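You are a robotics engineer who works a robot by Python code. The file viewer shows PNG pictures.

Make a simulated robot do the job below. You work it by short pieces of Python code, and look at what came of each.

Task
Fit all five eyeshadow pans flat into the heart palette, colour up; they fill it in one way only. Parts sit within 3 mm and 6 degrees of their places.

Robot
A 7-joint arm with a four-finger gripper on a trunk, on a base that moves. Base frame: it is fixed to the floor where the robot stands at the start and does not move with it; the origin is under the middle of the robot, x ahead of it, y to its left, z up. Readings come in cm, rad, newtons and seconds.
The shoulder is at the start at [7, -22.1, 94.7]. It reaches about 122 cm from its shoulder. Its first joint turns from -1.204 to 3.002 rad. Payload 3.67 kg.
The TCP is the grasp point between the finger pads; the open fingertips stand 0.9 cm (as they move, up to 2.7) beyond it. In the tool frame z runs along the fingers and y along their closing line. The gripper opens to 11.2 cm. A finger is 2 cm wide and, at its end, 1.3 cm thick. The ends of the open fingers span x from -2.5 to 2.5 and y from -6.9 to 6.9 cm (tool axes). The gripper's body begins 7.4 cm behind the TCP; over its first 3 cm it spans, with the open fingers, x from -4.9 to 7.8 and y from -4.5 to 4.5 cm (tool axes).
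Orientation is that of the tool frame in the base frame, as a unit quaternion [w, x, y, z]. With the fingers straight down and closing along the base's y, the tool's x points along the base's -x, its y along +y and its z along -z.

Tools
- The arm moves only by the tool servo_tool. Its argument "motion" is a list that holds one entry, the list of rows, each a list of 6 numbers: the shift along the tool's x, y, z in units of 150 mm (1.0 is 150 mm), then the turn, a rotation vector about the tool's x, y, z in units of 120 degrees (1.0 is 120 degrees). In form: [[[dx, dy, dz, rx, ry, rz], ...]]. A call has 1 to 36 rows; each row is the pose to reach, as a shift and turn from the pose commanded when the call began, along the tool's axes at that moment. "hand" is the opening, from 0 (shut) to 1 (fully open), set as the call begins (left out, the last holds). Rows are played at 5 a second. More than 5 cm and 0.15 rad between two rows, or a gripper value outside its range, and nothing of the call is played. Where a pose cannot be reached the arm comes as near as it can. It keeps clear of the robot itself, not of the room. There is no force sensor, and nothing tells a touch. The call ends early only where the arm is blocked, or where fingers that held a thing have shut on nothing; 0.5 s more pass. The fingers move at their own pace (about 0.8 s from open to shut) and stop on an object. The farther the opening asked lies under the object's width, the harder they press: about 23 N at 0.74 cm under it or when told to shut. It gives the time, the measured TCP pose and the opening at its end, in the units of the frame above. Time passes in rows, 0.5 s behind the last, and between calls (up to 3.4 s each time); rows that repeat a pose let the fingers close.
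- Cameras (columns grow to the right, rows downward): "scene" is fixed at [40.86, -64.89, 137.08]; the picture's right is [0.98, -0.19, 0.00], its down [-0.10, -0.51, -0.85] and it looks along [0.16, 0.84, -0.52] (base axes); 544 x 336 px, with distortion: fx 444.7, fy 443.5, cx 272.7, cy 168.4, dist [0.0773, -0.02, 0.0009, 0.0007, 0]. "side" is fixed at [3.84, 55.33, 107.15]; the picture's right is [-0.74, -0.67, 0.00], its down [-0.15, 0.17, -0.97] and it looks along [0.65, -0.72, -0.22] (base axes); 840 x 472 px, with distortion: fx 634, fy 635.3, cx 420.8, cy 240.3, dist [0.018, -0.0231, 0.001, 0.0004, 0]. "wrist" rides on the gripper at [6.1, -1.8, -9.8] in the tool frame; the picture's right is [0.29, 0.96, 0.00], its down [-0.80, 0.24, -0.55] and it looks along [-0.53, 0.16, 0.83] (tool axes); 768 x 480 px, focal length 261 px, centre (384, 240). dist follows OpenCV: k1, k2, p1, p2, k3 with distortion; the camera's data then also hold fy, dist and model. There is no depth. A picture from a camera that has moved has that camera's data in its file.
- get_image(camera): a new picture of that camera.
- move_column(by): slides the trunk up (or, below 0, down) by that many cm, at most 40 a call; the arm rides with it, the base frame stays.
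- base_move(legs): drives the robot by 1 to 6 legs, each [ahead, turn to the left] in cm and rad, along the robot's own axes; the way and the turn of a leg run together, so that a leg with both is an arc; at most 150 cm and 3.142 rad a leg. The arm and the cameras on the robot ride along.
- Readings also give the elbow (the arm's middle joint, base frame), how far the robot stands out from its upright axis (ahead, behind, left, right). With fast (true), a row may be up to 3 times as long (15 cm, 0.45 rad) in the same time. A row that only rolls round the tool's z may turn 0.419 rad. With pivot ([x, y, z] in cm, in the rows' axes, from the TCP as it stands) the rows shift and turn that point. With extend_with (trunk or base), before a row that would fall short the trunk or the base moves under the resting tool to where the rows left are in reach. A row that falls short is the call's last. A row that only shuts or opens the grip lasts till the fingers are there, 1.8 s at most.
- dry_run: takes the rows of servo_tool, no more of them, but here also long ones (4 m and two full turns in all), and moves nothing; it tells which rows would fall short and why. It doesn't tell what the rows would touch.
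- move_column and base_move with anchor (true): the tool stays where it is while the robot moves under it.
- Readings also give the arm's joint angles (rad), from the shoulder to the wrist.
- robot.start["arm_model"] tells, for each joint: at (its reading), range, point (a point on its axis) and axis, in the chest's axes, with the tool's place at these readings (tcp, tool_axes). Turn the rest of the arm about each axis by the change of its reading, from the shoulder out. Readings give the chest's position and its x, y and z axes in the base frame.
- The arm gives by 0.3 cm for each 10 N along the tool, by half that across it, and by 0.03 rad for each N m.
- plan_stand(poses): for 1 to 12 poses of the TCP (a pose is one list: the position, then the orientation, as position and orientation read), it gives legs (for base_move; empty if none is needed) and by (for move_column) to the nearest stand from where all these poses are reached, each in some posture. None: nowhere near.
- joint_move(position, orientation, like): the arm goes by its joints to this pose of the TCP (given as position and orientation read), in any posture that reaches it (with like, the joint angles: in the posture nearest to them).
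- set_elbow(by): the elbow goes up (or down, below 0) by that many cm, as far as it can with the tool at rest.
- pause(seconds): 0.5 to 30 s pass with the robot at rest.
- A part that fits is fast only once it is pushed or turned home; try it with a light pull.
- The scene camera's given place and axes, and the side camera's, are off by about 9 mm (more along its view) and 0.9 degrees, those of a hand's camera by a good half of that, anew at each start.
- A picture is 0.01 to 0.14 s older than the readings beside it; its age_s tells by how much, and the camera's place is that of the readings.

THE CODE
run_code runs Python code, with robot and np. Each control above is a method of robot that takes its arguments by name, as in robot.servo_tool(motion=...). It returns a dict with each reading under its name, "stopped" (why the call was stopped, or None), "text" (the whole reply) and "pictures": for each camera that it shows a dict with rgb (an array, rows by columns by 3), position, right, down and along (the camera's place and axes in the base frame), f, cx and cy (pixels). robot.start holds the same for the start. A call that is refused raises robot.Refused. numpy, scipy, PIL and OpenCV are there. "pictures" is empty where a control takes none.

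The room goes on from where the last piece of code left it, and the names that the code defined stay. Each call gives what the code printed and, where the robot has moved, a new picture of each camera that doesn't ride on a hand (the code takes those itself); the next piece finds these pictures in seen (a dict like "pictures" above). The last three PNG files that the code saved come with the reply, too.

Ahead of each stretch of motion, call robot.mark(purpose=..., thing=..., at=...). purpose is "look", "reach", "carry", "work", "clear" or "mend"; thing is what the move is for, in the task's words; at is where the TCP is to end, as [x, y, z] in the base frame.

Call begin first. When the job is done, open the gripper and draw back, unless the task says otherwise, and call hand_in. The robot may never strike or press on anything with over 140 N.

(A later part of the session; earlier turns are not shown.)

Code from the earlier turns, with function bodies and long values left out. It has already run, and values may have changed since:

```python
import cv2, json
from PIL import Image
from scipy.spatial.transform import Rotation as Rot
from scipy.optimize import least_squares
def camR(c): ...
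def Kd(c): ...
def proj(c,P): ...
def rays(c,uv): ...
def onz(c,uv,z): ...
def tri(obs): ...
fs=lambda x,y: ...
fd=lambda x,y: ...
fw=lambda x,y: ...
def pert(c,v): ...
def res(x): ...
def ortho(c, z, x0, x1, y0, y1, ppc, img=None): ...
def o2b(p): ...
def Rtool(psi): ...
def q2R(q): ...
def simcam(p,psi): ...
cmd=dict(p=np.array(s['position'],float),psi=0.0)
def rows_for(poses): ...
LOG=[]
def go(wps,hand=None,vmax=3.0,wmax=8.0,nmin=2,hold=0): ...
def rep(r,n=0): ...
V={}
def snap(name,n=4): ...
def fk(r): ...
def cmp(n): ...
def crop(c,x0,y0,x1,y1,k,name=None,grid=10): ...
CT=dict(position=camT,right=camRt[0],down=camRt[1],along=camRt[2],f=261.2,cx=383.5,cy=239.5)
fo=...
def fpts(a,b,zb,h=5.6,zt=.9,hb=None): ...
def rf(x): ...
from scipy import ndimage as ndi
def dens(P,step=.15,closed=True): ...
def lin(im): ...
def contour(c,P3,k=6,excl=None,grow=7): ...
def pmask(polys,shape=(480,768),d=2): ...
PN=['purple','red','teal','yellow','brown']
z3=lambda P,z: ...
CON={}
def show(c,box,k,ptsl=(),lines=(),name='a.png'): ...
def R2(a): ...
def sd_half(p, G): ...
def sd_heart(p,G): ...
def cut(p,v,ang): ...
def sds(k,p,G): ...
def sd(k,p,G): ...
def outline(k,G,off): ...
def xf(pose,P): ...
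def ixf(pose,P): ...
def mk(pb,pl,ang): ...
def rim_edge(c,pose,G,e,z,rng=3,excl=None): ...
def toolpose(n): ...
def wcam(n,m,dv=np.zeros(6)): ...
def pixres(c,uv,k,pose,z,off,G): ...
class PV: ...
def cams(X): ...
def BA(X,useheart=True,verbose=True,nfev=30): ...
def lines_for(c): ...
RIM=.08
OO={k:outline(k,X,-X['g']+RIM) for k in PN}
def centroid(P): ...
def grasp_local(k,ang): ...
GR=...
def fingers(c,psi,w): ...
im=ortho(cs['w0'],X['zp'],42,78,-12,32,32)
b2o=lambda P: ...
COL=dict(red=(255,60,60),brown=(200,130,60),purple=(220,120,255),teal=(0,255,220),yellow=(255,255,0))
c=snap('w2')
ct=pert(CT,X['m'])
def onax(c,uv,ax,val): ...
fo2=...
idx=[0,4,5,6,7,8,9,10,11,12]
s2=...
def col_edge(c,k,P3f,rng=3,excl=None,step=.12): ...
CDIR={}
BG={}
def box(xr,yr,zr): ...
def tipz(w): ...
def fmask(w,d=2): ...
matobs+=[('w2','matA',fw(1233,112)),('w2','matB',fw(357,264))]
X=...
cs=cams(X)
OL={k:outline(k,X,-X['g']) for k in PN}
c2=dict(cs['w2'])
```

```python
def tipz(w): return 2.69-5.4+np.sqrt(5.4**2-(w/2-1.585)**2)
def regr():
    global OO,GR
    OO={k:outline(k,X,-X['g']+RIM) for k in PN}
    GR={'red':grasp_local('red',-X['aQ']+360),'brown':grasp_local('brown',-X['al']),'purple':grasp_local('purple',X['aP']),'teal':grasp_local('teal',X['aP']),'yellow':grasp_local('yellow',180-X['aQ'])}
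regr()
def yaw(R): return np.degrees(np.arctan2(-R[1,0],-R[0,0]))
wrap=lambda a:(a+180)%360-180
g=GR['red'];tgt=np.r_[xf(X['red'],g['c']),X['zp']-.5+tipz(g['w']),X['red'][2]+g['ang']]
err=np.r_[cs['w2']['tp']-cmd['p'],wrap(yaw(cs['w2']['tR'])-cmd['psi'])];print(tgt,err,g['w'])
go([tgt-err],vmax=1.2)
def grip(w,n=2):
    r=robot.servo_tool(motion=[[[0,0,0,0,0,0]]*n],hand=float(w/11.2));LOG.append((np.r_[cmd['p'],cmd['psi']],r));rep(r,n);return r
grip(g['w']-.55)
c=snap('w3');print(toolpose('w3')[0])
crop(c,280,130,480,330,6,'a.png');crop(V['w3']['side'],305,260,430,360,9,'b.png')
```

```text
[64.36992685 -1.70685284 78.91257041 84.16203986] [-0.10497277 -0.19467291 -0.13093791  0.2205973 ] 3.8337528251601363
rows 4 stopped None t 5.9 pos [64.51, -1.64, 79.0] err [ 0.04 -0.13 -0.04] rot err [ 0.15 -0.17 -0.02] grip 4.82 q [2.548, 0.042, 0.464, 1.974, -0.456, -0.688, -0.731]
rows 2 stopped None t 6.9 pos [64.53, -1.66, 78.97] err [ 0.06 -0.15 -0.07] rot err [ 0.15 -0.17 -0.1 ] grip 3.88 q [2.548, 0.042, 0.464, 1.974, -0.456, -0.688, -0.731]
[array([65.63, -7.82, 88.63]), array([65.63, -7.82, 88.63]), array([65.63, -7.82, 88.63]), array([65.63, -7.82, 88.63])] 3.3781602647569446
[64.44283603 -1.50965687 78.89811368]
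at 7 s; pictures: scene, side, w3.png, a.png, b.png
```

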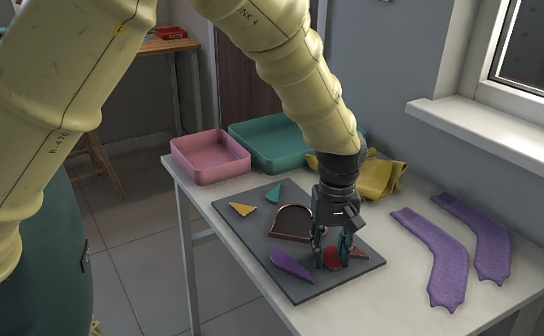

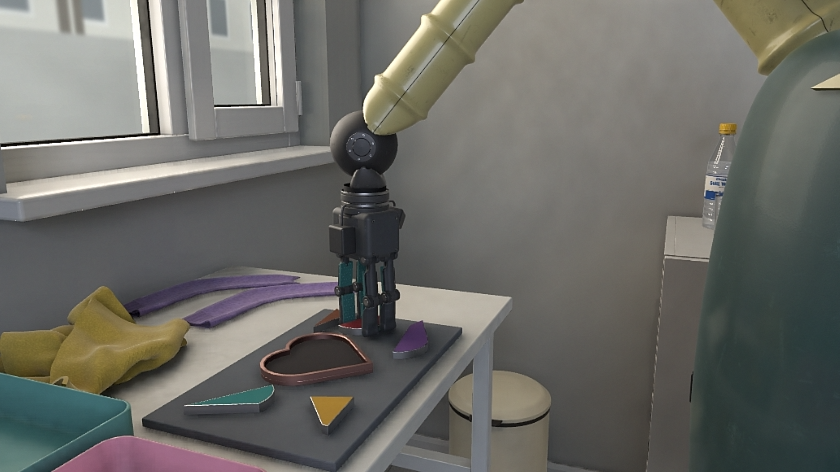

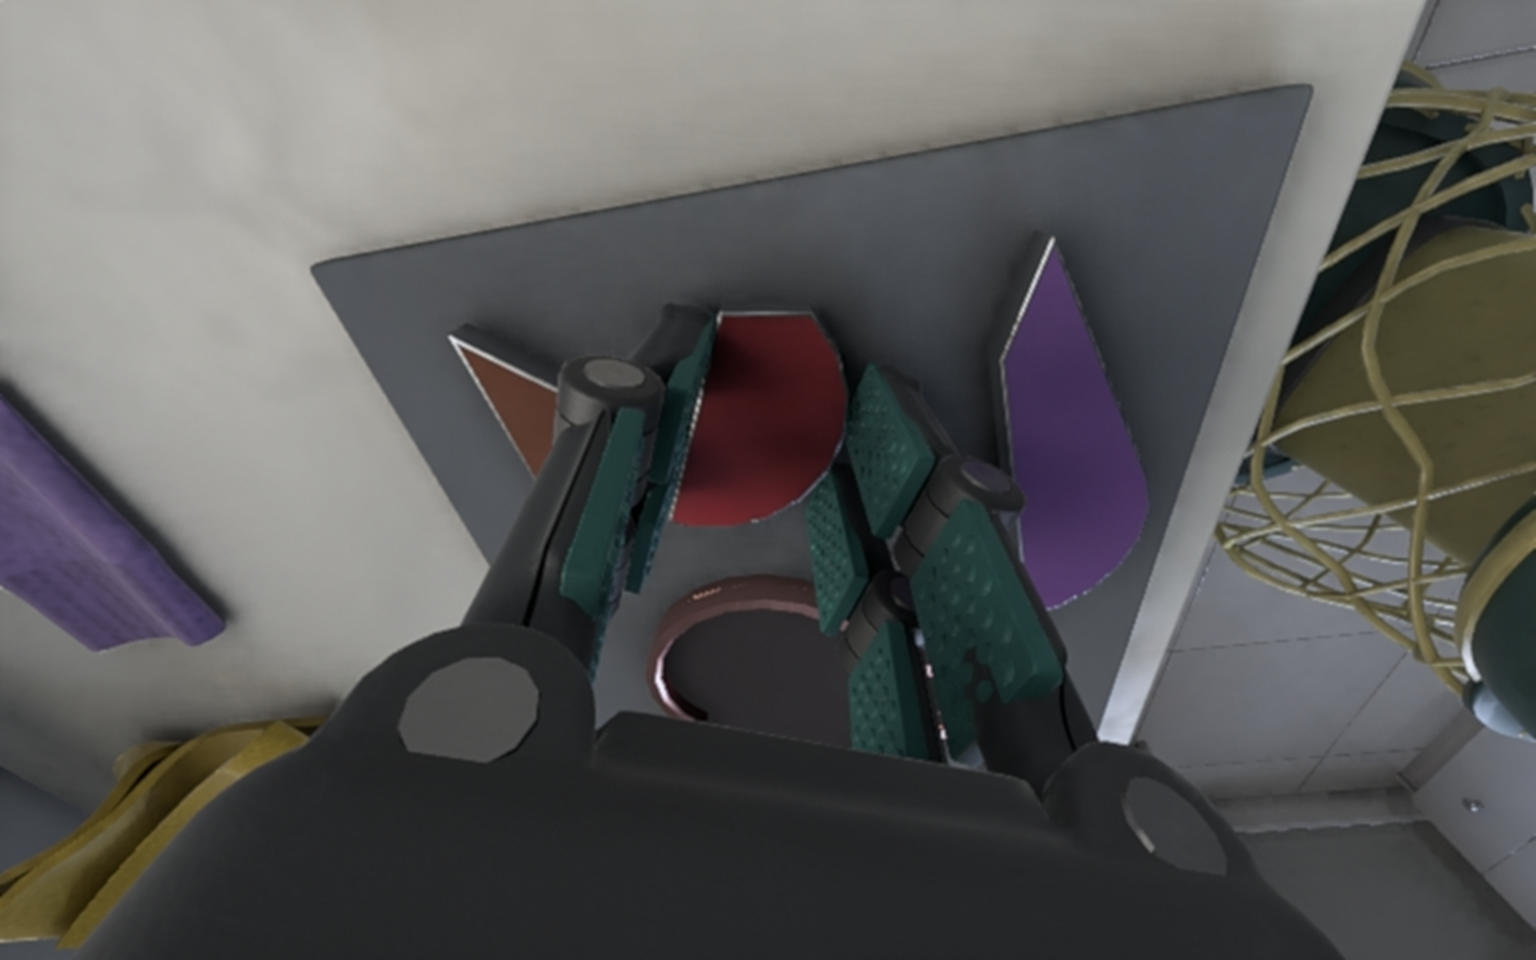

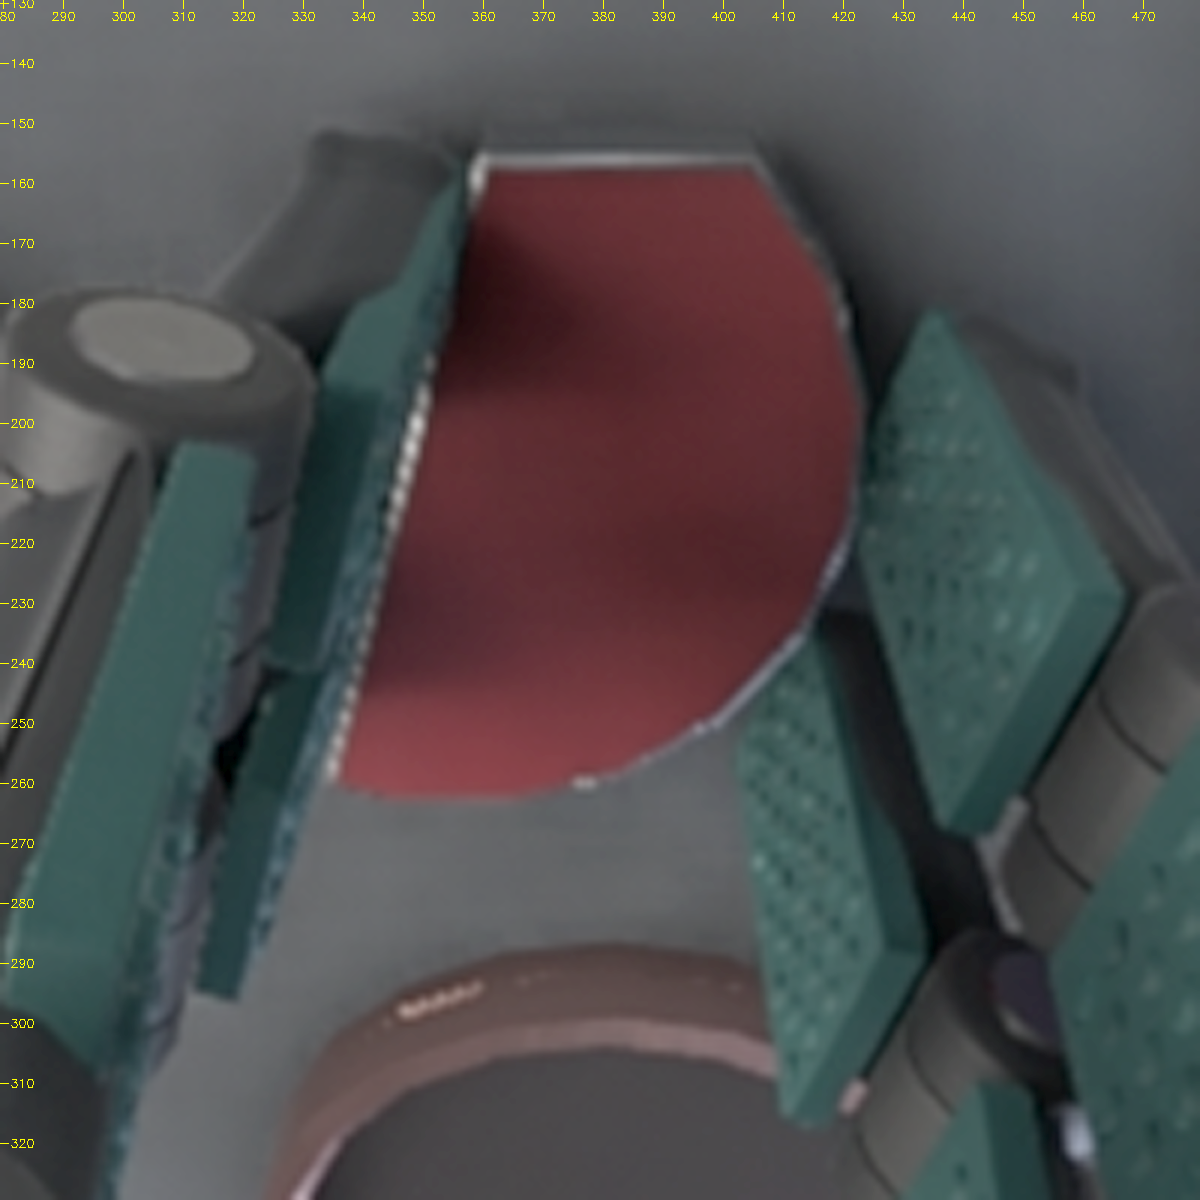

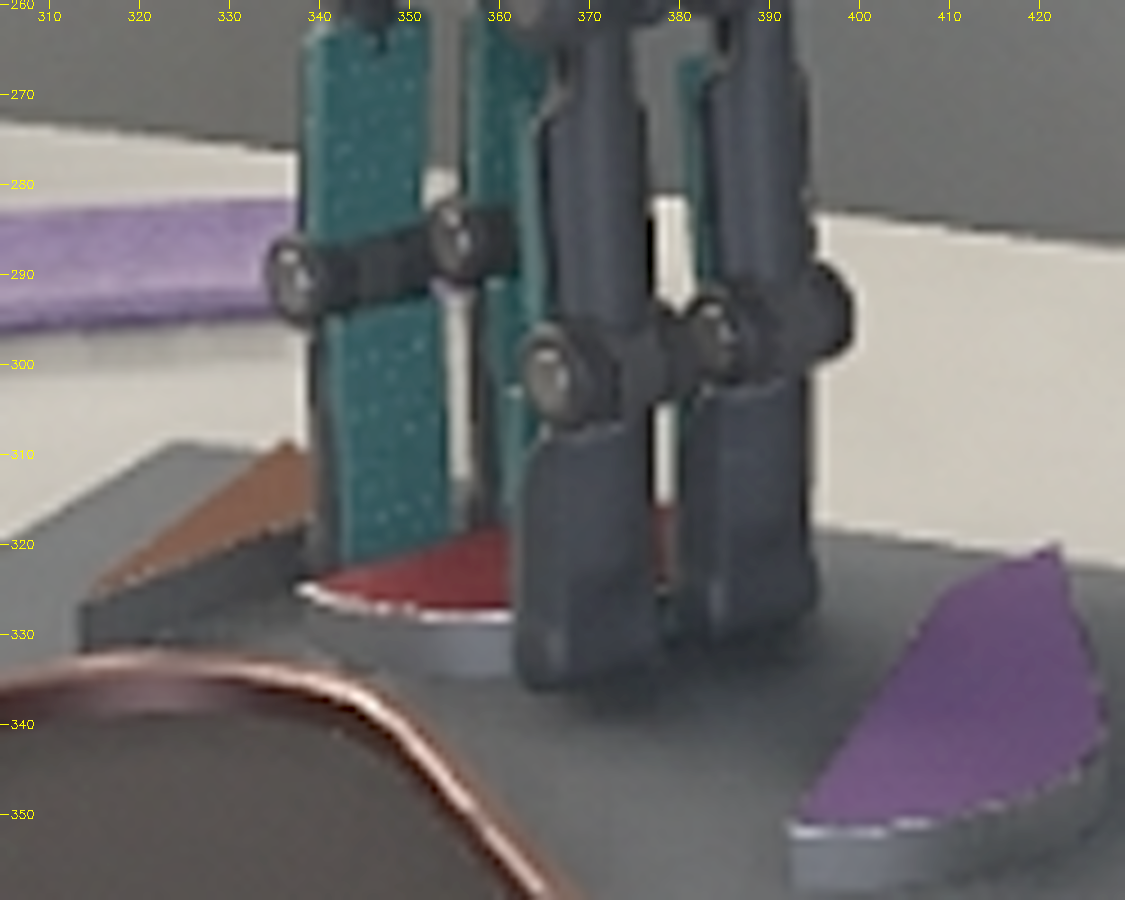

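```python
STATE={k:(X[k].copy(),X['zp']) for k in PN}   # pose and top height of each resting pan
def P6(h,Q,k):  # pan frame -> 3D; h=(x,y,ang,z,tx,ty), tilt about the grasp point
    P=xf(h[:3],Q);c0=xf(h[:3],GR[k]['c']);return np.c_[P,h[3]+(P-c0)@h[4:6]]
FL=np.diag([-1.,1,-1])
def handcam(n):  # camera in the 'upright' tool frame (psi=0, z up)
    ct=pert(CT,X['m']);c=dict(ct);c['rgb']=V[n]['c']['rgb'];c['position']=FL@ct['position'];c['right'],c['down'],c['along']=camR(ct)@FL;return c
def res6(c,uv,k,h):
    c0=xf(h[:3],GR[k]['c']);nrm=np.r_[-h[4:6],1];p0=np.r_[c0,h[3]]
    def f(q):
        r=rays(c,q);P=c['position']+r*(((p0-c['position'])@nrm)/(r@nrm))[:,None];return sd(k,ixf(h[:3],P[:,:2]),X)+X['g']
    n=len(uv);d=f(np.vstack([uv,uv+[.05,0],uv+[0,.05]]));g=np.hypot(d[n:2*n]-d[:n],d[2*n:]-d[:n])/.05
    return d[:n]/np.maximum(g,1e-2)
rob=lambda e:np.sign(e)*np.sqrt(np.log1p((e/.4)**2))*.5
def fit_pan(c,k,h0,ex=None,sz=.05,st=.01,rngs=(6,3,2),tag=''):
    h=np.array(h0,float)
    for rng in rngs:
        uv=col_edge(c,k,lambda Q:P6(h,Q,k),rng=rng,excl=ex,step=.1)
        if len(uv)<10: print(k,'not seen');return h,uv
        so=least_squares(lambda q:np.r_[rob(res6(c,uv,k,q)/(1 if rng<=3 else 4)),(q[3]-h0[3])/sz,(q[4:]-h0[4:])/st,(q[:3]-h0[:3])/[3,3,20]],h);h=so.x
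    e=res6(c,uv,k,h);print(tag,k,'grasp pt',xf(h[:3],GR[k]['c']).round(3),'ang',round(h[2],2),'z',round(h[3],3),'tilt deg',np.degrees(h[4:]).round(1),'n',len(uv),'res',np.median(e).round(2),np.median(abs(e)).round(2))
    return h,uv
def held0(k,dpsi=0,ov=.5):
    g=GR[k];a=-g['ang']-dpsi;return np.r_[-R2(a)@g['c'],a,-tipz(g['w'])+ov,0,0]
V['w3']['ex']=fmask(3.88,d=1)
Hh={}
Hh['red'],uv=fit_pan(handcam('w3'),'red',held0('red'),V['w3']['ex'])
_=fit_pan(handcam('w3'),'red',held0('red'),V['w3']['ex'],sz=1,st=.2)
def tool_for(k,h,pose,near):
    psi=pose[2]-h[2];psi=near+wrap(psi-near);return np.r_[pose[:2]-R2(psi)@h[:2],psi]
tp=tool_for('red',Hh['red'],X['heart'],-86);print(tp)
robot.mark(purpose='carry',thing='red eyeshadow pan',at=[float(tp[0]),float(tp[1]),79.8])
p=cmd['p'].copy();ps=cmd['psi']
go([(p[0],p[1],p[2]+2,ps),((p[0]+tp[0])/2,(p[1]+tp[1])/2,83,(ps+tp[2])/2),(tp[0],tp[1],81.8,tp[2]),(tp[0],tp[1],80.8,tp[2])],vmax=1.6)
c=snap('w4');print(toolpose('w4')[0])
crop(V['w4']['side'],250,280,390,390,9,'b.png')
```

```text
red grasp pt [-0.096  0.007] ang -253.62 z -2.166 tilt deg [-0.3  0. ] n 143 res 0.01 0.14
 red grasp pt [-0.11   0.005] ang -253.55 z -2.129 tilt deg [-0.7 -0.2] n 141 res 0.01 0.14
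[ 64.49700573   8.17241426 -86.26352204]
rows 26 stopped None t 12.5 pos [64.58, 7.97, 80.87] err [ 0.08 -0.2   0.07] rot err [-0.17  0.16  0.07] grip 3.88 q [2.609, -0.197, 0.457, 1.866, -0.106, -0.723, 2.077]
[array([62.31, 13.89, 90.56]), array([62.31, 13.89, 90.56]), array([62.31, 13.89, 90.56]), array([62.31, 13.89, 90.56])] 1.6636049623842593
[64.52262246  7.91601848 80.79499889]
at 13 s; pictures: scene, side, w4.png, b.png
```

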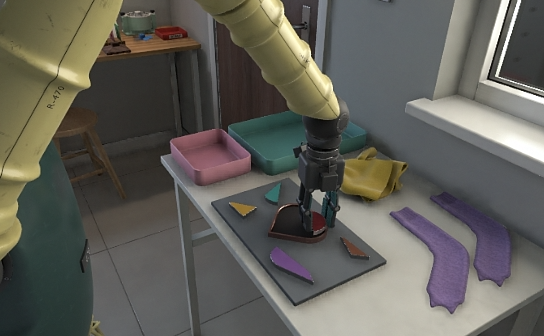

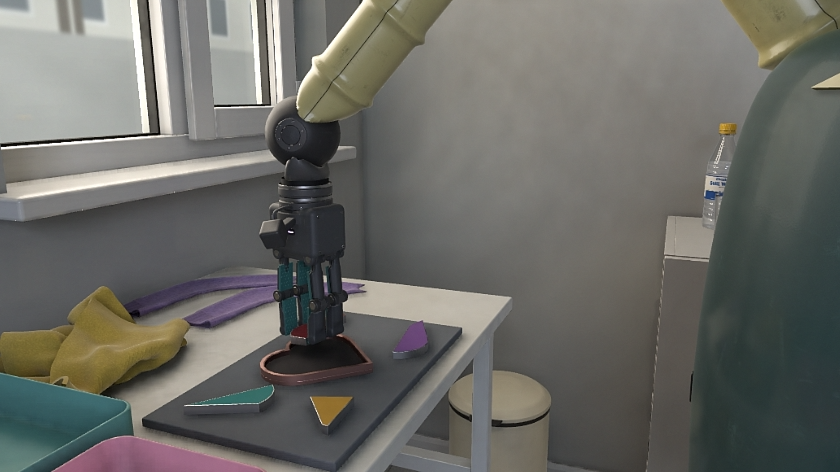

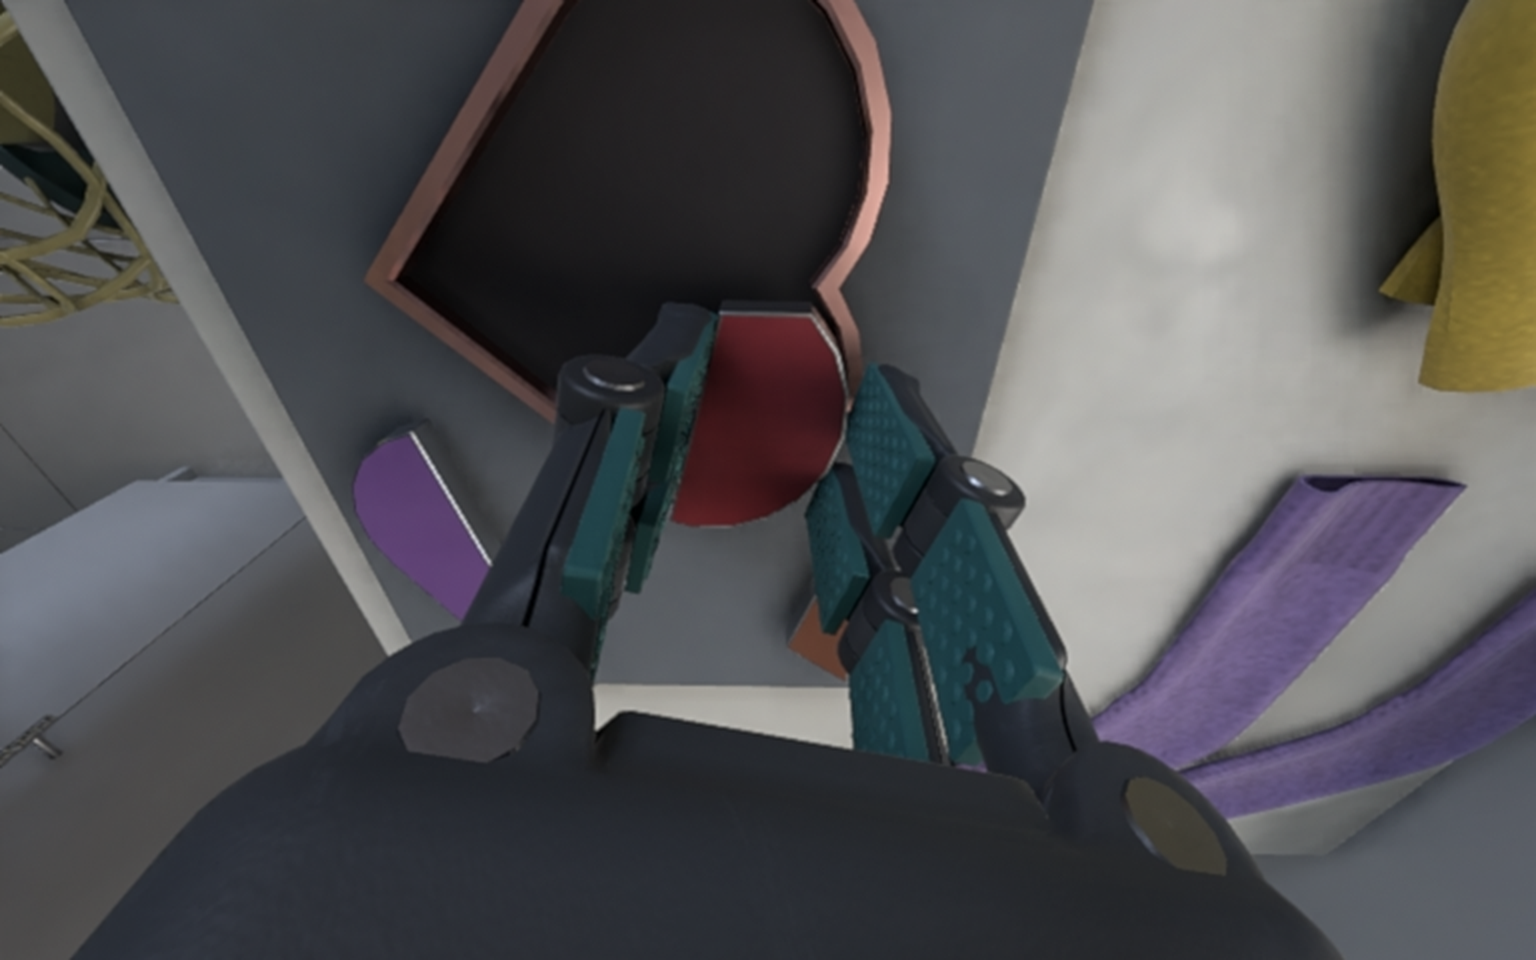

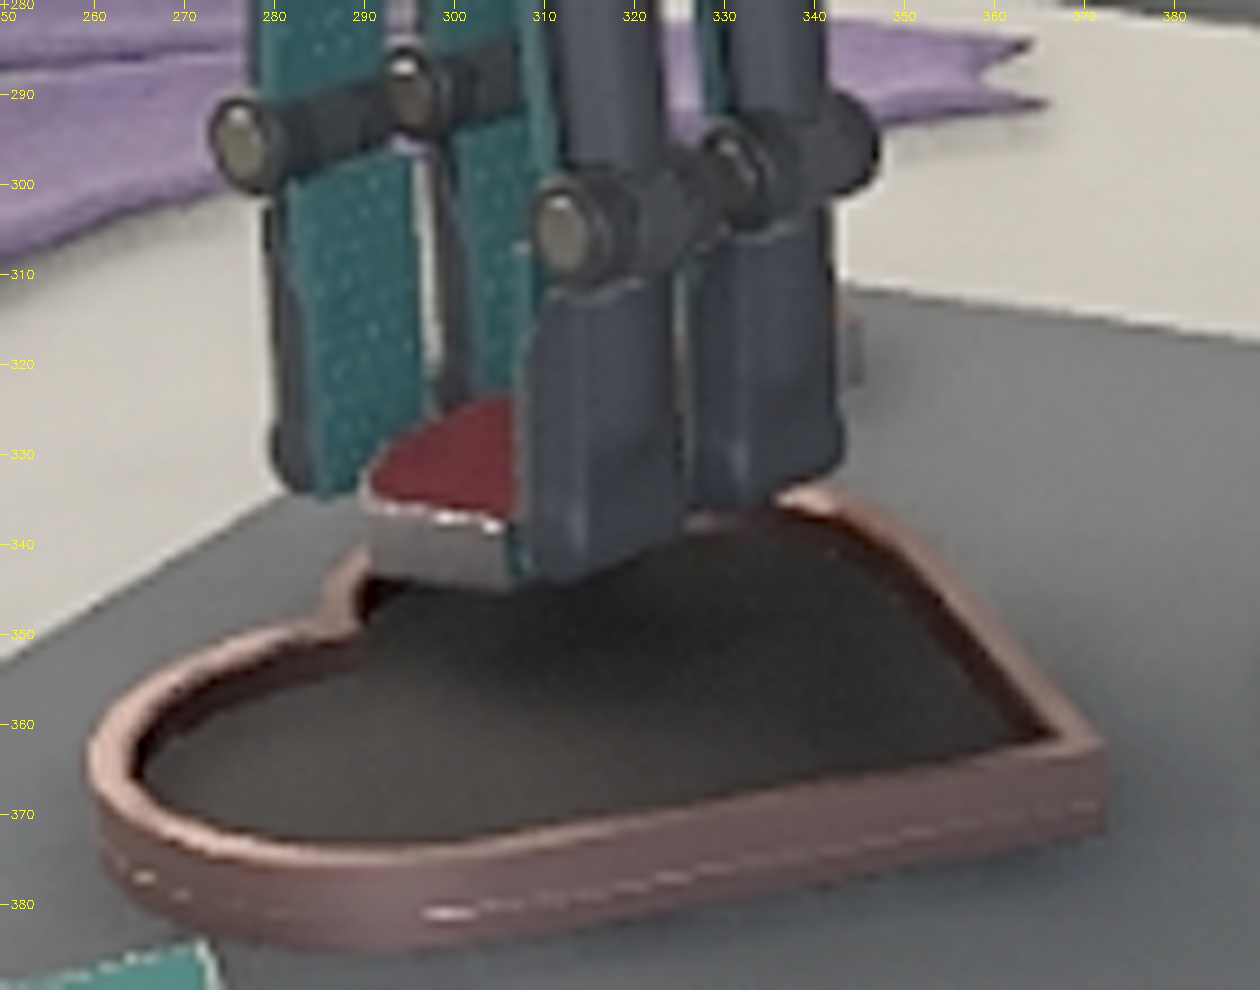

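```python
MK=['matA','matB','matC','matD']
def mat_edges(c,X,ex=None,rng=4):
    out={};I=c['rgb'].mean(2);H,Wd=I.shape;ctr=np.mean([X[k] for k in MK],0)
    for i in range(4):
        a,b=np.array(X[MK[i]]),np.array(X[MK[(i+1)%4]]);T=(b-a)/np.linalg.norm(b-a);N=np.array([T[1],-T[0]]);N*=np.sign(N@(a-ctr))
        if (c['position'][:2]-a)@N>-1.0: continue   # only silhouette edges
        P=dens([a+T,b-T],.5,closed=False);P=P[(z3(P,X['zm'])-c['position'])@c['along']>3]
        if len(P)==0: continue
        f=lambda Q:proj(c,z3(Q,X['zm']));u=f(P);t=f(P+.01*T)-u;t/=np.linalg.norm(t,axis=1)[:,None]
        n=np.c_[-t[:,1],t[:,0]];n*=np.sign(((f(P+.01*N)-u)*n).sum(1))[:,None];ss=np.arange(-rng,rng+.01,.1);o=[]
        for ui,ni in zip(u,n):
            Z=ui+ni*ss[:,None]
            if Z.min()<1 or Z[:,0].max()>Wd-2 or Z[:,1].max()>H-2: continue
            Zi=Z.round().astype(int)
            if ex is not None and ex[Zi[:,1],Zi[:,0]].any():continue
            g=ndi.gaussian_filter1d(ndi.map_coordinates(I,[Z[:,1],Z[:,0]],order=1),5,order=1,mode='nearest');j=g.argmax()
            if 2<j<len(ss)-3 and g[j]>1:o.append(ui+ni*ss[j])
        if len(o)>3:out[i]=np.array(o)
    return out
def matres(c,uv,i,Y):
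    a,b=np.array(Y[MK[i]]),np.array(Y[MK[(i+1)%4]]);n=np.cross(np.r_[a,Y['zm']]-c['position'],np.r_[b,Y['zm']]-c['position']);nc=camR(c)@n
    return rays(c,uv)@n/np.hypot(nc[0],nc[1])*c['f']
ME={}
def BA(X,verbose=True,nfev=20):
    pv=PV(X)
    def r(xx,parts=False):
        Y=pv(xx);cs=cams(Y);o=[];pp={}
        for (vn,k),uv in CON.items():
            if len(uv)==0: continue
            if k=='heart':
                z,off=(Y['zr'],Y['e']) if vn not in('s','d','w0','w1') else (Y['zr']+Y['h'+vn][0],Y['e']+Y['h'+vn][1])
            else: z,off=Y['zp'],-Y['g']
            e=pixres(cs[vn],uv,k,Y[k],z,off,Y);pp[vn,k]=e;o.append(rob(e))
        for vn,d in ME.items():
            for i,uv in d.items(): e=matres(cs[vn],uv,i,Y);pp[vn,str(i)]=e;o.append(rob(e))
        if parts:return pp
        for vn,k,uv in matobs:o.append((proj(cs[vn],np.r_[Y[k],Y['zm']])[0]-uv)/1.)
        o.append((proj(pert(CT,Y['m']),fpts(*Y['fg'][:3],hb=Y['fg'][3]))-fo).ravel()/.7)
        o+=[Y['m'][:3]/.35,Y['m'][3:]/.006]
        for a in 'sd':o+=[Y[a][:3]/.6,Y[a][3:]/.01]
        for a in ('s','d','w0','w1'):o+=[Y['h'+a]/.08]
        for n in V:
            if n in Y:o+=[Y[n][:3]/.06,Y[n][3:]/.002]
        o+=[[(Y['g']-.15)/.1,Y['e']/.2,(Y['zr']-Y['zp']-.2)/.3]]
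        return np.concatenate(o)
    so=least_squares(r,pv.x0,x_scale='jac',max_nfev=nfev)
    Y=pv(so.x);sg=pv(np.sqrt(np.abs(np.diag(np.linalg.pinv(so.jac.T@so.jac)))))
    if verbose:
        for k in Y:print(k,np.round(Y[k],4 if np.size(Y[k])==6 else 3),'+-',np.round(sg[k],3))
        print({a+':'+b:(round(float(np.median(e)),2),round(float(np.median(np.abs(e))),2)) for (a,b),e in r(so.x,True).items()})
    return Y
for a in ('s','d','w0','w1'):X['h'+a]=np.zeros(2)
X['w3']=np.zeros(6);X['w4']=np.zeros(6);V['w4']['ex']=V['w3']['ex']
for it in range(2):
    cs=cams(X)
    for vn in('w3','w4'):
        ex=ndi.binary_dilation(V[vn]['ex'],iterations=3)
        for k in ('purple','brown'): CON[vn,k]=col_edge(cs[vn],k,lambda Q:z3(xf(X[k],Q),X['zp']),rng=4 if it==0 else 2,excl=ex,step=.1)
        CON[vn,'heart']=rim_edge(cs[vn],X['heart'],X,X['e'],X['zr'],rng=4,excl=ex)
    for vn in ('w0','w1','w2','w3','w4'): ME[vn]=mat_edges(cs[vn],X,V[vn]['ex'])
    X=BA(X,verbose=it==1)
cs=cams(X);OL={k:outline(k,X,-X['g']) for k in PN};OL['heart']=outline('heart',X,X['e'])
c2=dict(cs['w4']);c2['rgb']=np.clip(c2['rgb']*1.5,0,255).astype(np.uint8)
show(c2,(175,0,455,225),5,[CON['w4','heart']],[lines_for(c2)[-1]])
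crop(c2,380,0,460,170,8,'b.png');crop(c2,175,30,295,190,8,'c.png')
for n in ('w1','w2','w3','w4'):print(n,cs[n]['tp']-V[n]['cmd'][:3],Rot.from_matrix(cs[n]['tR']@Rtool(V[n]['cmd'][3]).T).as_rotvec(degrees=True), fk(V[n]['r'])[0]-cs[n]['tp'])
```

```text
al 45.039 +- 0.1
Ls 7.413 +- 0.029
r 3.742 +- 0.022
vP 2.912 +- 0.028
aP 27.732 +- 0.135
vQ 8.444 +- 0.045
aQ 106.023 +- 0.469
vM 3.635 +- 0.035
aM 67.947 +- 0.401
purple [59.581 -7.583 91.834] +- [0.034 0.039 0.126]
teal [  63.141   29.354 -135.287] +- [0.065 0.086 0.256]
red [  74.373   -3.13  -169.89 ] +- [0.054 0.081 0.459]
brown [ 72.277  -2.915 159.37 ] +- [0.039 0.036 0.241]
yellow [  55.955   19.821 -139.945] +- [0.053 0.078 0.434]
heart [54.423  7.91  20.027] +- [0.047 0.043 0.131]
g 0.137 +- 0.009
e -0.057 +- 0.021
zp 76.807 +- 0.046
zr 76.894 +- 0.048
zm 75.711 +- 0.049
m [ 0.117   0.0108  0.0024  0.0022  0.0048 -0.0038] +- [0.019 0.019 0.024 0.001 0.001 0.001]
s [-0.9011  0.3412 -0.1653  0.0025 -0.0134 -0.0079] +- [0.248 0.178 0.317 0.003 0.003 0.002]
d [ 0.2371 -0.327  -0.0889 -0.0005 -0.003  -0.0044] +- [0.139 0.154 0.136 0.001 0.001 0.001]
w0 [-0.0455  0.0514 -0.0433 -0.0003 -0.      0.0009] +- [0.046 0.047 0.049 0.001 0.001 0.001]
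w1 [-0.0426  0.0072  0.0195 -0.0013  0.0011 -0.0001] +- [0.031 0.031 0.03  0.001 0.001 0.001]
fg [ 2.475  0.512 -3.505  5.774] +- [0.014 0.014 0.026 0.021]
matA [ 55.216 -10.873] +- [0.041 0.043]
matB [75.796 -3.338] +- [0.042 0.045]
matC [63.557 30.31 ] +- [0.057 0.096]
matD [42.978 22.761] +- [0.072 0.101]
w2 [ 0.087  -0.0289  0.0061  0.0006 -0.     -0.0003] +- [0.029 0.03  0.03  0.001 0.001 0.001]
hs [-0.021 -0.05 ] +- [0.033 0.022]
hd [ 0.067 -0.007] +- [0.023 0.017]
hw0 [-0.047 -0.044] +- [0.024 0.012]
hw1 [-0.087 -0.013] +- [0.024 0.012]
w3 [ 5.030e-02 -1.195e-01  3.540e-02 -2.000e-04  1.000e-04 -0.000e+00] +- [0.03  0.03  0.031 0.001 0.001 0.001]
w4 [-0.0423  0.0896 -0.0155 -0.0009  0.002   0.0011] +- [0.035 0.048 0.032 0.002 0.001 0.001]
{'s:purple': (0.04, 0.07), 's:red': (-0.02, 0.1), 's:teal': (0.15, 0.2), 's:yellow': (-0.06, 0.08), 's:brown': (-0.05, 0.1), 'd:purple': (-0.04, 0.12), 'd:red': (0.0, 0.1), 'd:teal': (-0.12, 0.13), 'd:yellow': (-0.0, 0.04), 'd:brown': (0.15, 0.16), 'w0:purple': (0.11, 0.15), 'w0:red': (0.05, 0.11), 'w0:teal': (0.18, 0.19), 'w0:yellow': (-0.02, 0.06), 'w0:brown': (0.08, 0.31), 'w1:purple': (0.08, 0.11), 'w1:red': (-0.05, 0.09), 'w1:teal': (0.14, 0.14), 'w1:yellow': (-0.44, 0.44), 'w1:brown': (-0.09, 0.11), 's:heart': (-0.03, 0.1), 'd:heart': (-0.03, 0.15), 'w0:heart': (-0.02, 0.11), 'w1:heart': (-0.01, 0.15), 'w2:purple': (0.01, 0.08), 'w2:red': (-0.01, 0.1), 'w2:brown': (-0.03, 0.13), 'w2:heart': (-0.12, 0.18), 'w3:purple': (0.03, 0.08), 'w3:brown': (-0.05, 0.08), 'w3:heart': (-0.08, 0.14), 'w4:purple': (-0.07, 0.1), 'w4:brown': (0.33, 0.33), 'w4:heart': (0.1, 0.14), 'w0:1': (-0.01, 0.1), 'w0:2': (-0.1, 0.1), 'w0:3': (0.3, 0.3), 'w1:1': (0.09, 0.1), 'w1:2': (0.19, 0.19), 'w1:3': (0.09, 0.09), 'w2:1': (0.02, 0.09), 'w2:3': (-0.08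, 0.1), 'w3:1': (0.06, 0.06), 'w3:3': (-0.09, 0.17), 'w4:0': (0.31, 0.31), 'w4:1': (-0.0, 0.06), 'w4:3': (-0.08, 0.08)}
w1 [-0.1300805  -0.08364361  0.01116413] [-0.03451557 -0.073538    0.31998509] [-0.00880956  0.02162252  0.03997281]
w2 [-0.09527199 -0.20662156 -0.10058723] [ 0.15968344 -0.01786804  0.18838896] [0.01834955 0.08735407 0.03697691]
w3 [ 0.01819257 -0.11699272 -0.10996239] [ 0.15968641 -0.01230038 -0.03153704] [-0.01545155  0.12945322 -0.00595191]
w4 [-0.01671867 -0.16684538 -0.02046566] [0.01762981 0.31815869 0.08630008] [0.02979864 0.01162594 0.03083057]
at 13 s; pictures: a.png, b.png, c.png
```

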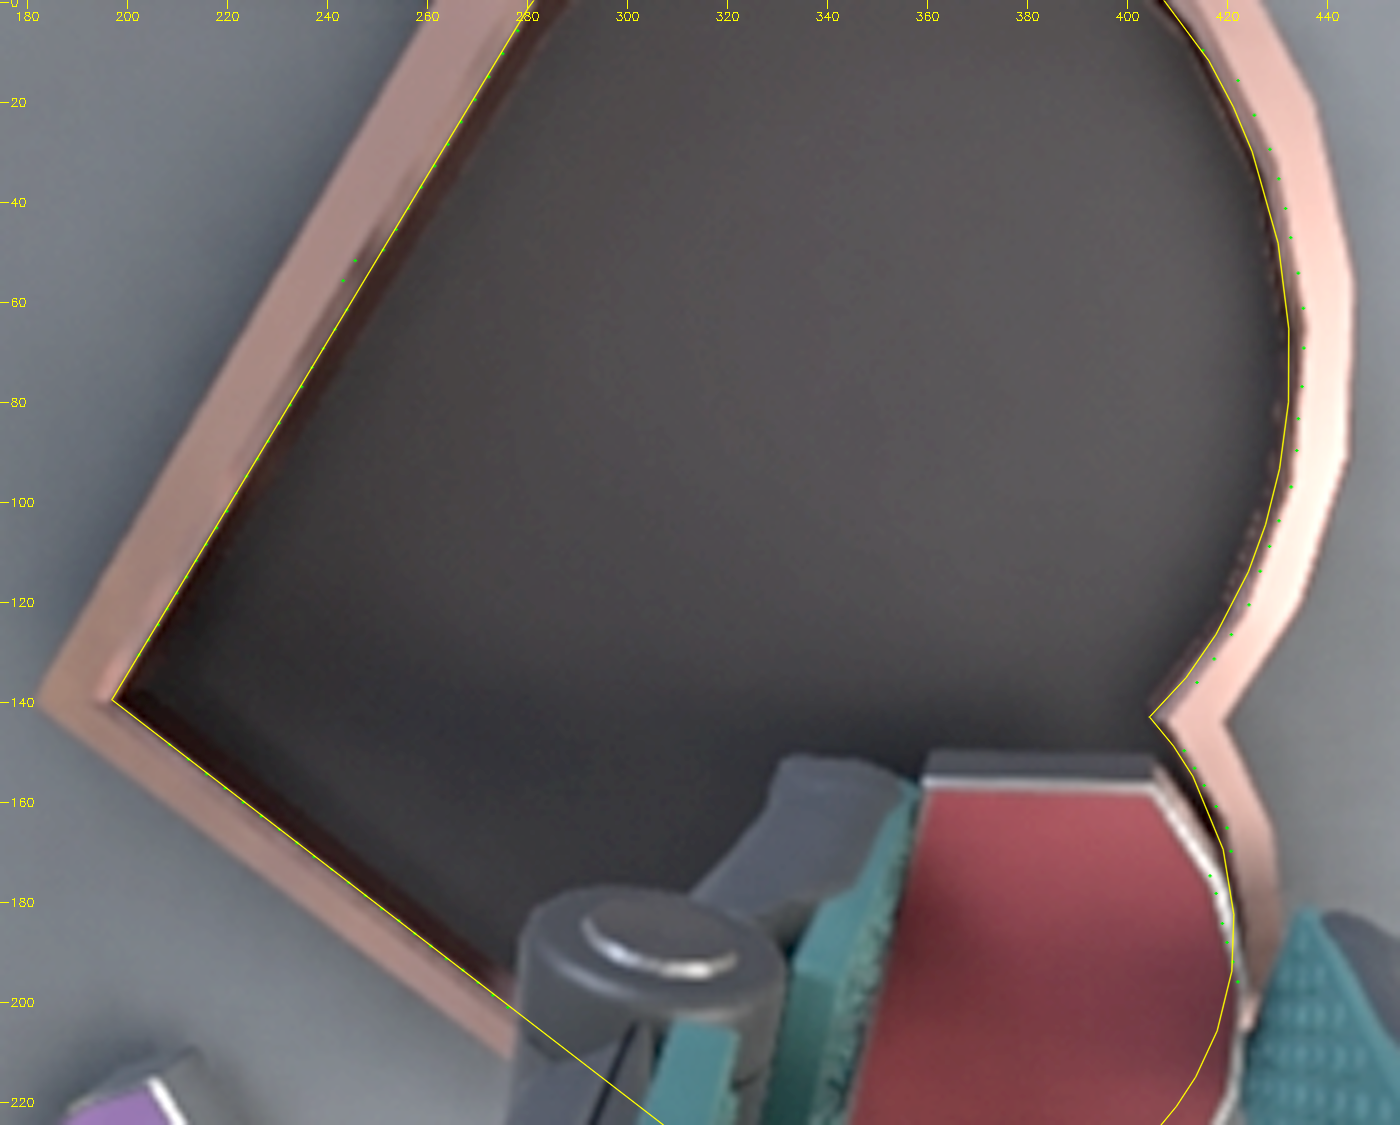

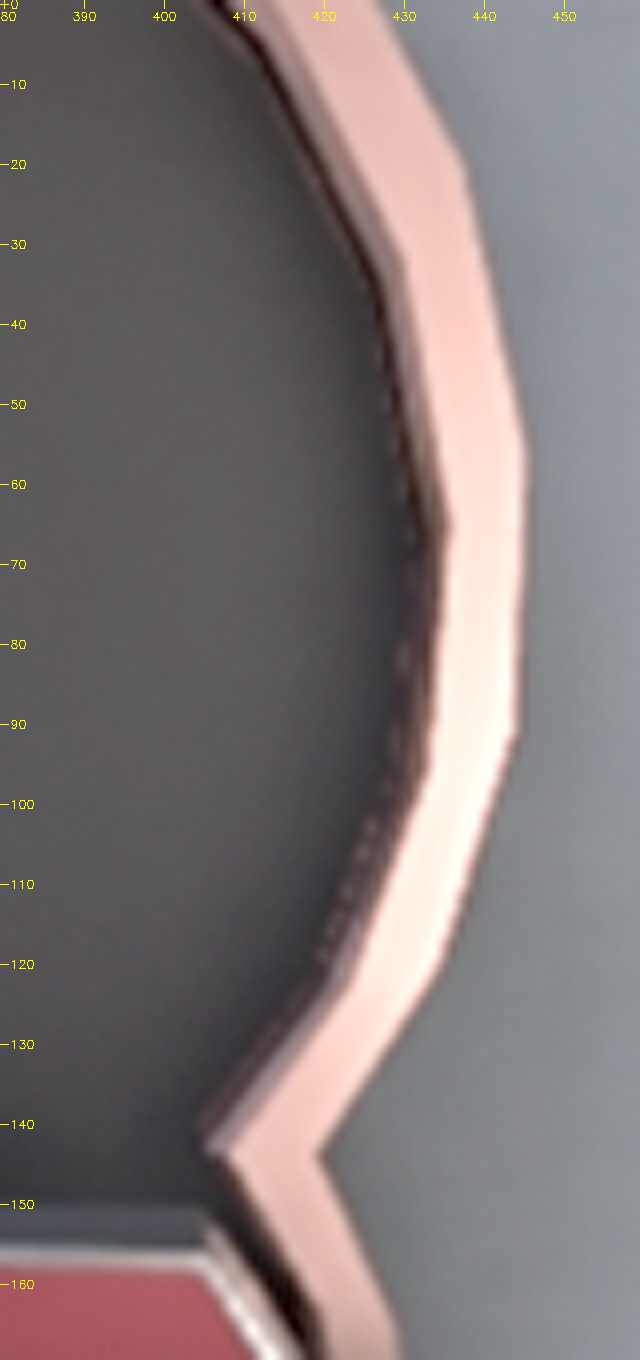

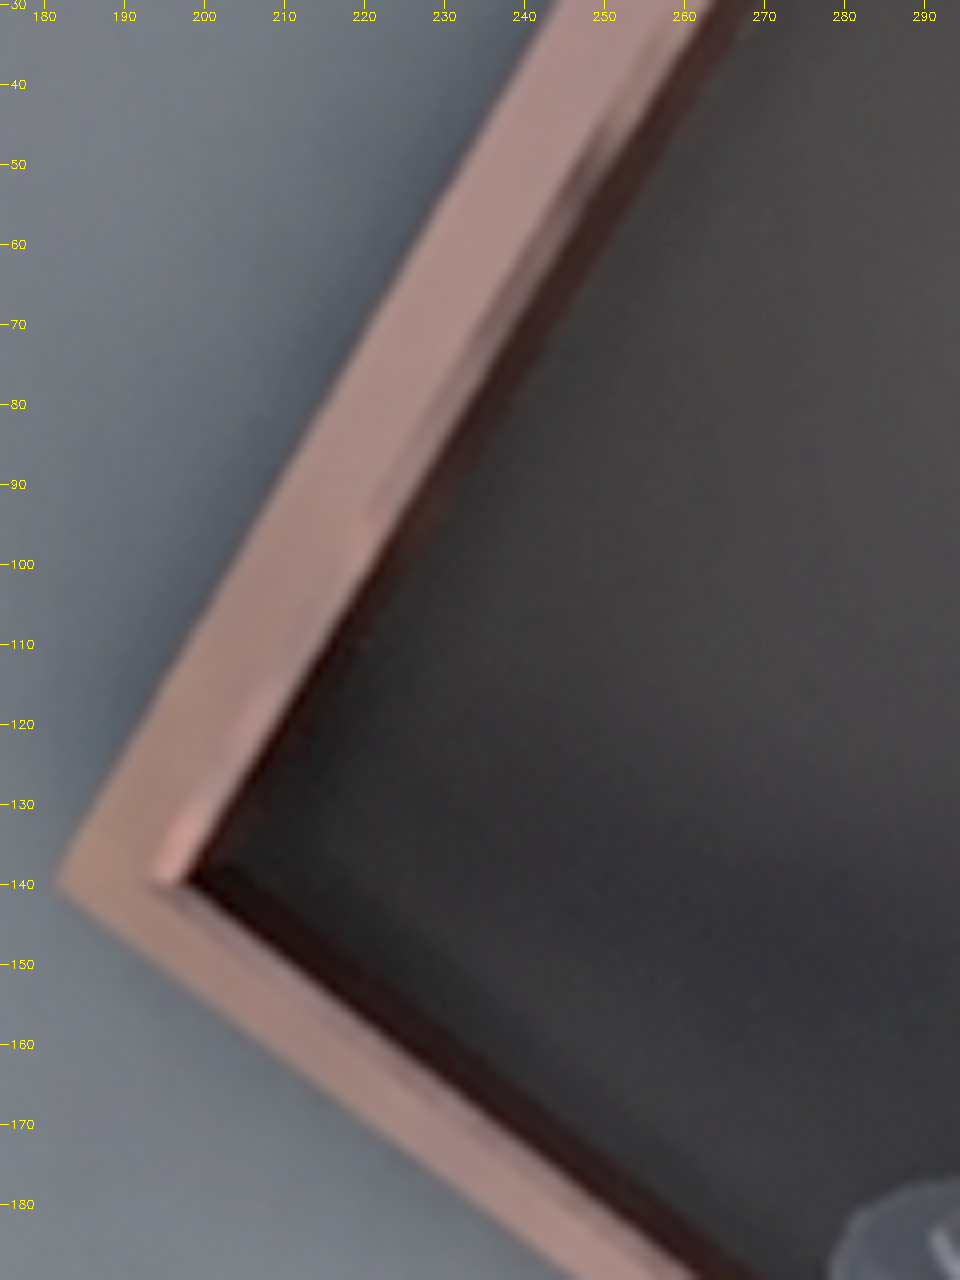

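```python
P=ixf(X['heart'],onz(cs['w4'],[(409,143),(423.5,123),(433,97),(436,65.5),(430,32),(193,140)],X['zr']+.15)[:,:2])
Po=ixf(X['heart'],onz(cs['w4'],[(419,144),(434.5,120),(444,91),(445.5,56),(437.5,20),(181.5,139.7)],X['zr']+.15)[:,:2])
cc=np.array([1,1])/2**.5*X['Ls']-np.array([-1,1])/2**.5*X['r']
for Q in (P,Po):print(Q.round(2),np.degrees(np.arctan2(*(Q-cc).T[::-1])).round(1),np.linalg.norm(Q-cc,axis=1).round(3))
hh,uv=fit_pan(handcam('w4'),'red',Hh['red'],V['w4']['ex'])
import matplotlib;matplotlib.use('Agg');import matplotlib.pyplot as plt
plt.figure(figsize=(14,6))
def pl(Q,l):
    Q=np.c_[Q[:,0],abs(Q[:,1])];d=sd_heart(Q,X);ok=d>-.3;plt.plot(np.degrees(np.arctan2(*(Q-cc).T[::-1]))[ok],d[ok],'.',label=l)
pl(ixf(hh[:3],onz(handcam('w4'),uv,hh[3])[:,:2]),'red held')
for vn,k in [('w2','red'),('w1','red'),('w2','purple'),('w3','purple'),('w1','purple'),('w4','heart'),('w3','heart'),('w2','heart')]:pl(ixf(X[k],onz(cs[vn],CON[vn,k],X['zr'] if k=='heart' else X['zp'])[:,:2]),vn+k)
plt.legend();plt.grid();plt.xlim(-50,180);plt.savefig('a.png')
```

```text
[[ 1.072e+01  3.000e-02]
 [ 1.135e+01  9.600e-01]
 [ 1.167e+01  2.060e+00]
 [ 1.166e+01  3.250e+00]
 [ 1.128e+01  4.380e+00]
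 [-2.000e-02  1.000e-02]] [ -42.2  -25.3   -8.     9.9   27.8 -161.9] [3.817 3.825 3.821 3.828 3.828 8.321]
[[ 1.122e+01 -1.000e-02]
 [ 1.186e+01  1.100e+00]
 [ 1.214e+01  2.310e+00]
 [ 1.202e+01  3.590e+00]
 [ 1.153e+01  4.760e+00]
 [-5.900e-01  1.000e-02]] [ -38.   -20.6   -3.9   13.6   30.7 -163. ] [4.226 4.239 4.259 4.249 4.237 8.862]
 red grasp pt [-0.115  0.016] ang -253.46 z -2.138 tilt deg [-0.3  0.5] n 137 res 0.03 0.14
Traceback (most recent call last):
  File "code17", line 7, in <module>
    import matplotlib;matplotlib.use('Agg');import matplotlib.pyplot as plt
    ^^^^^^^^^^^^^^^^^
ModuleNotFoundError: No module named 'matplotlib'
at 13 s; pictures: none, as the robot has not moved
```

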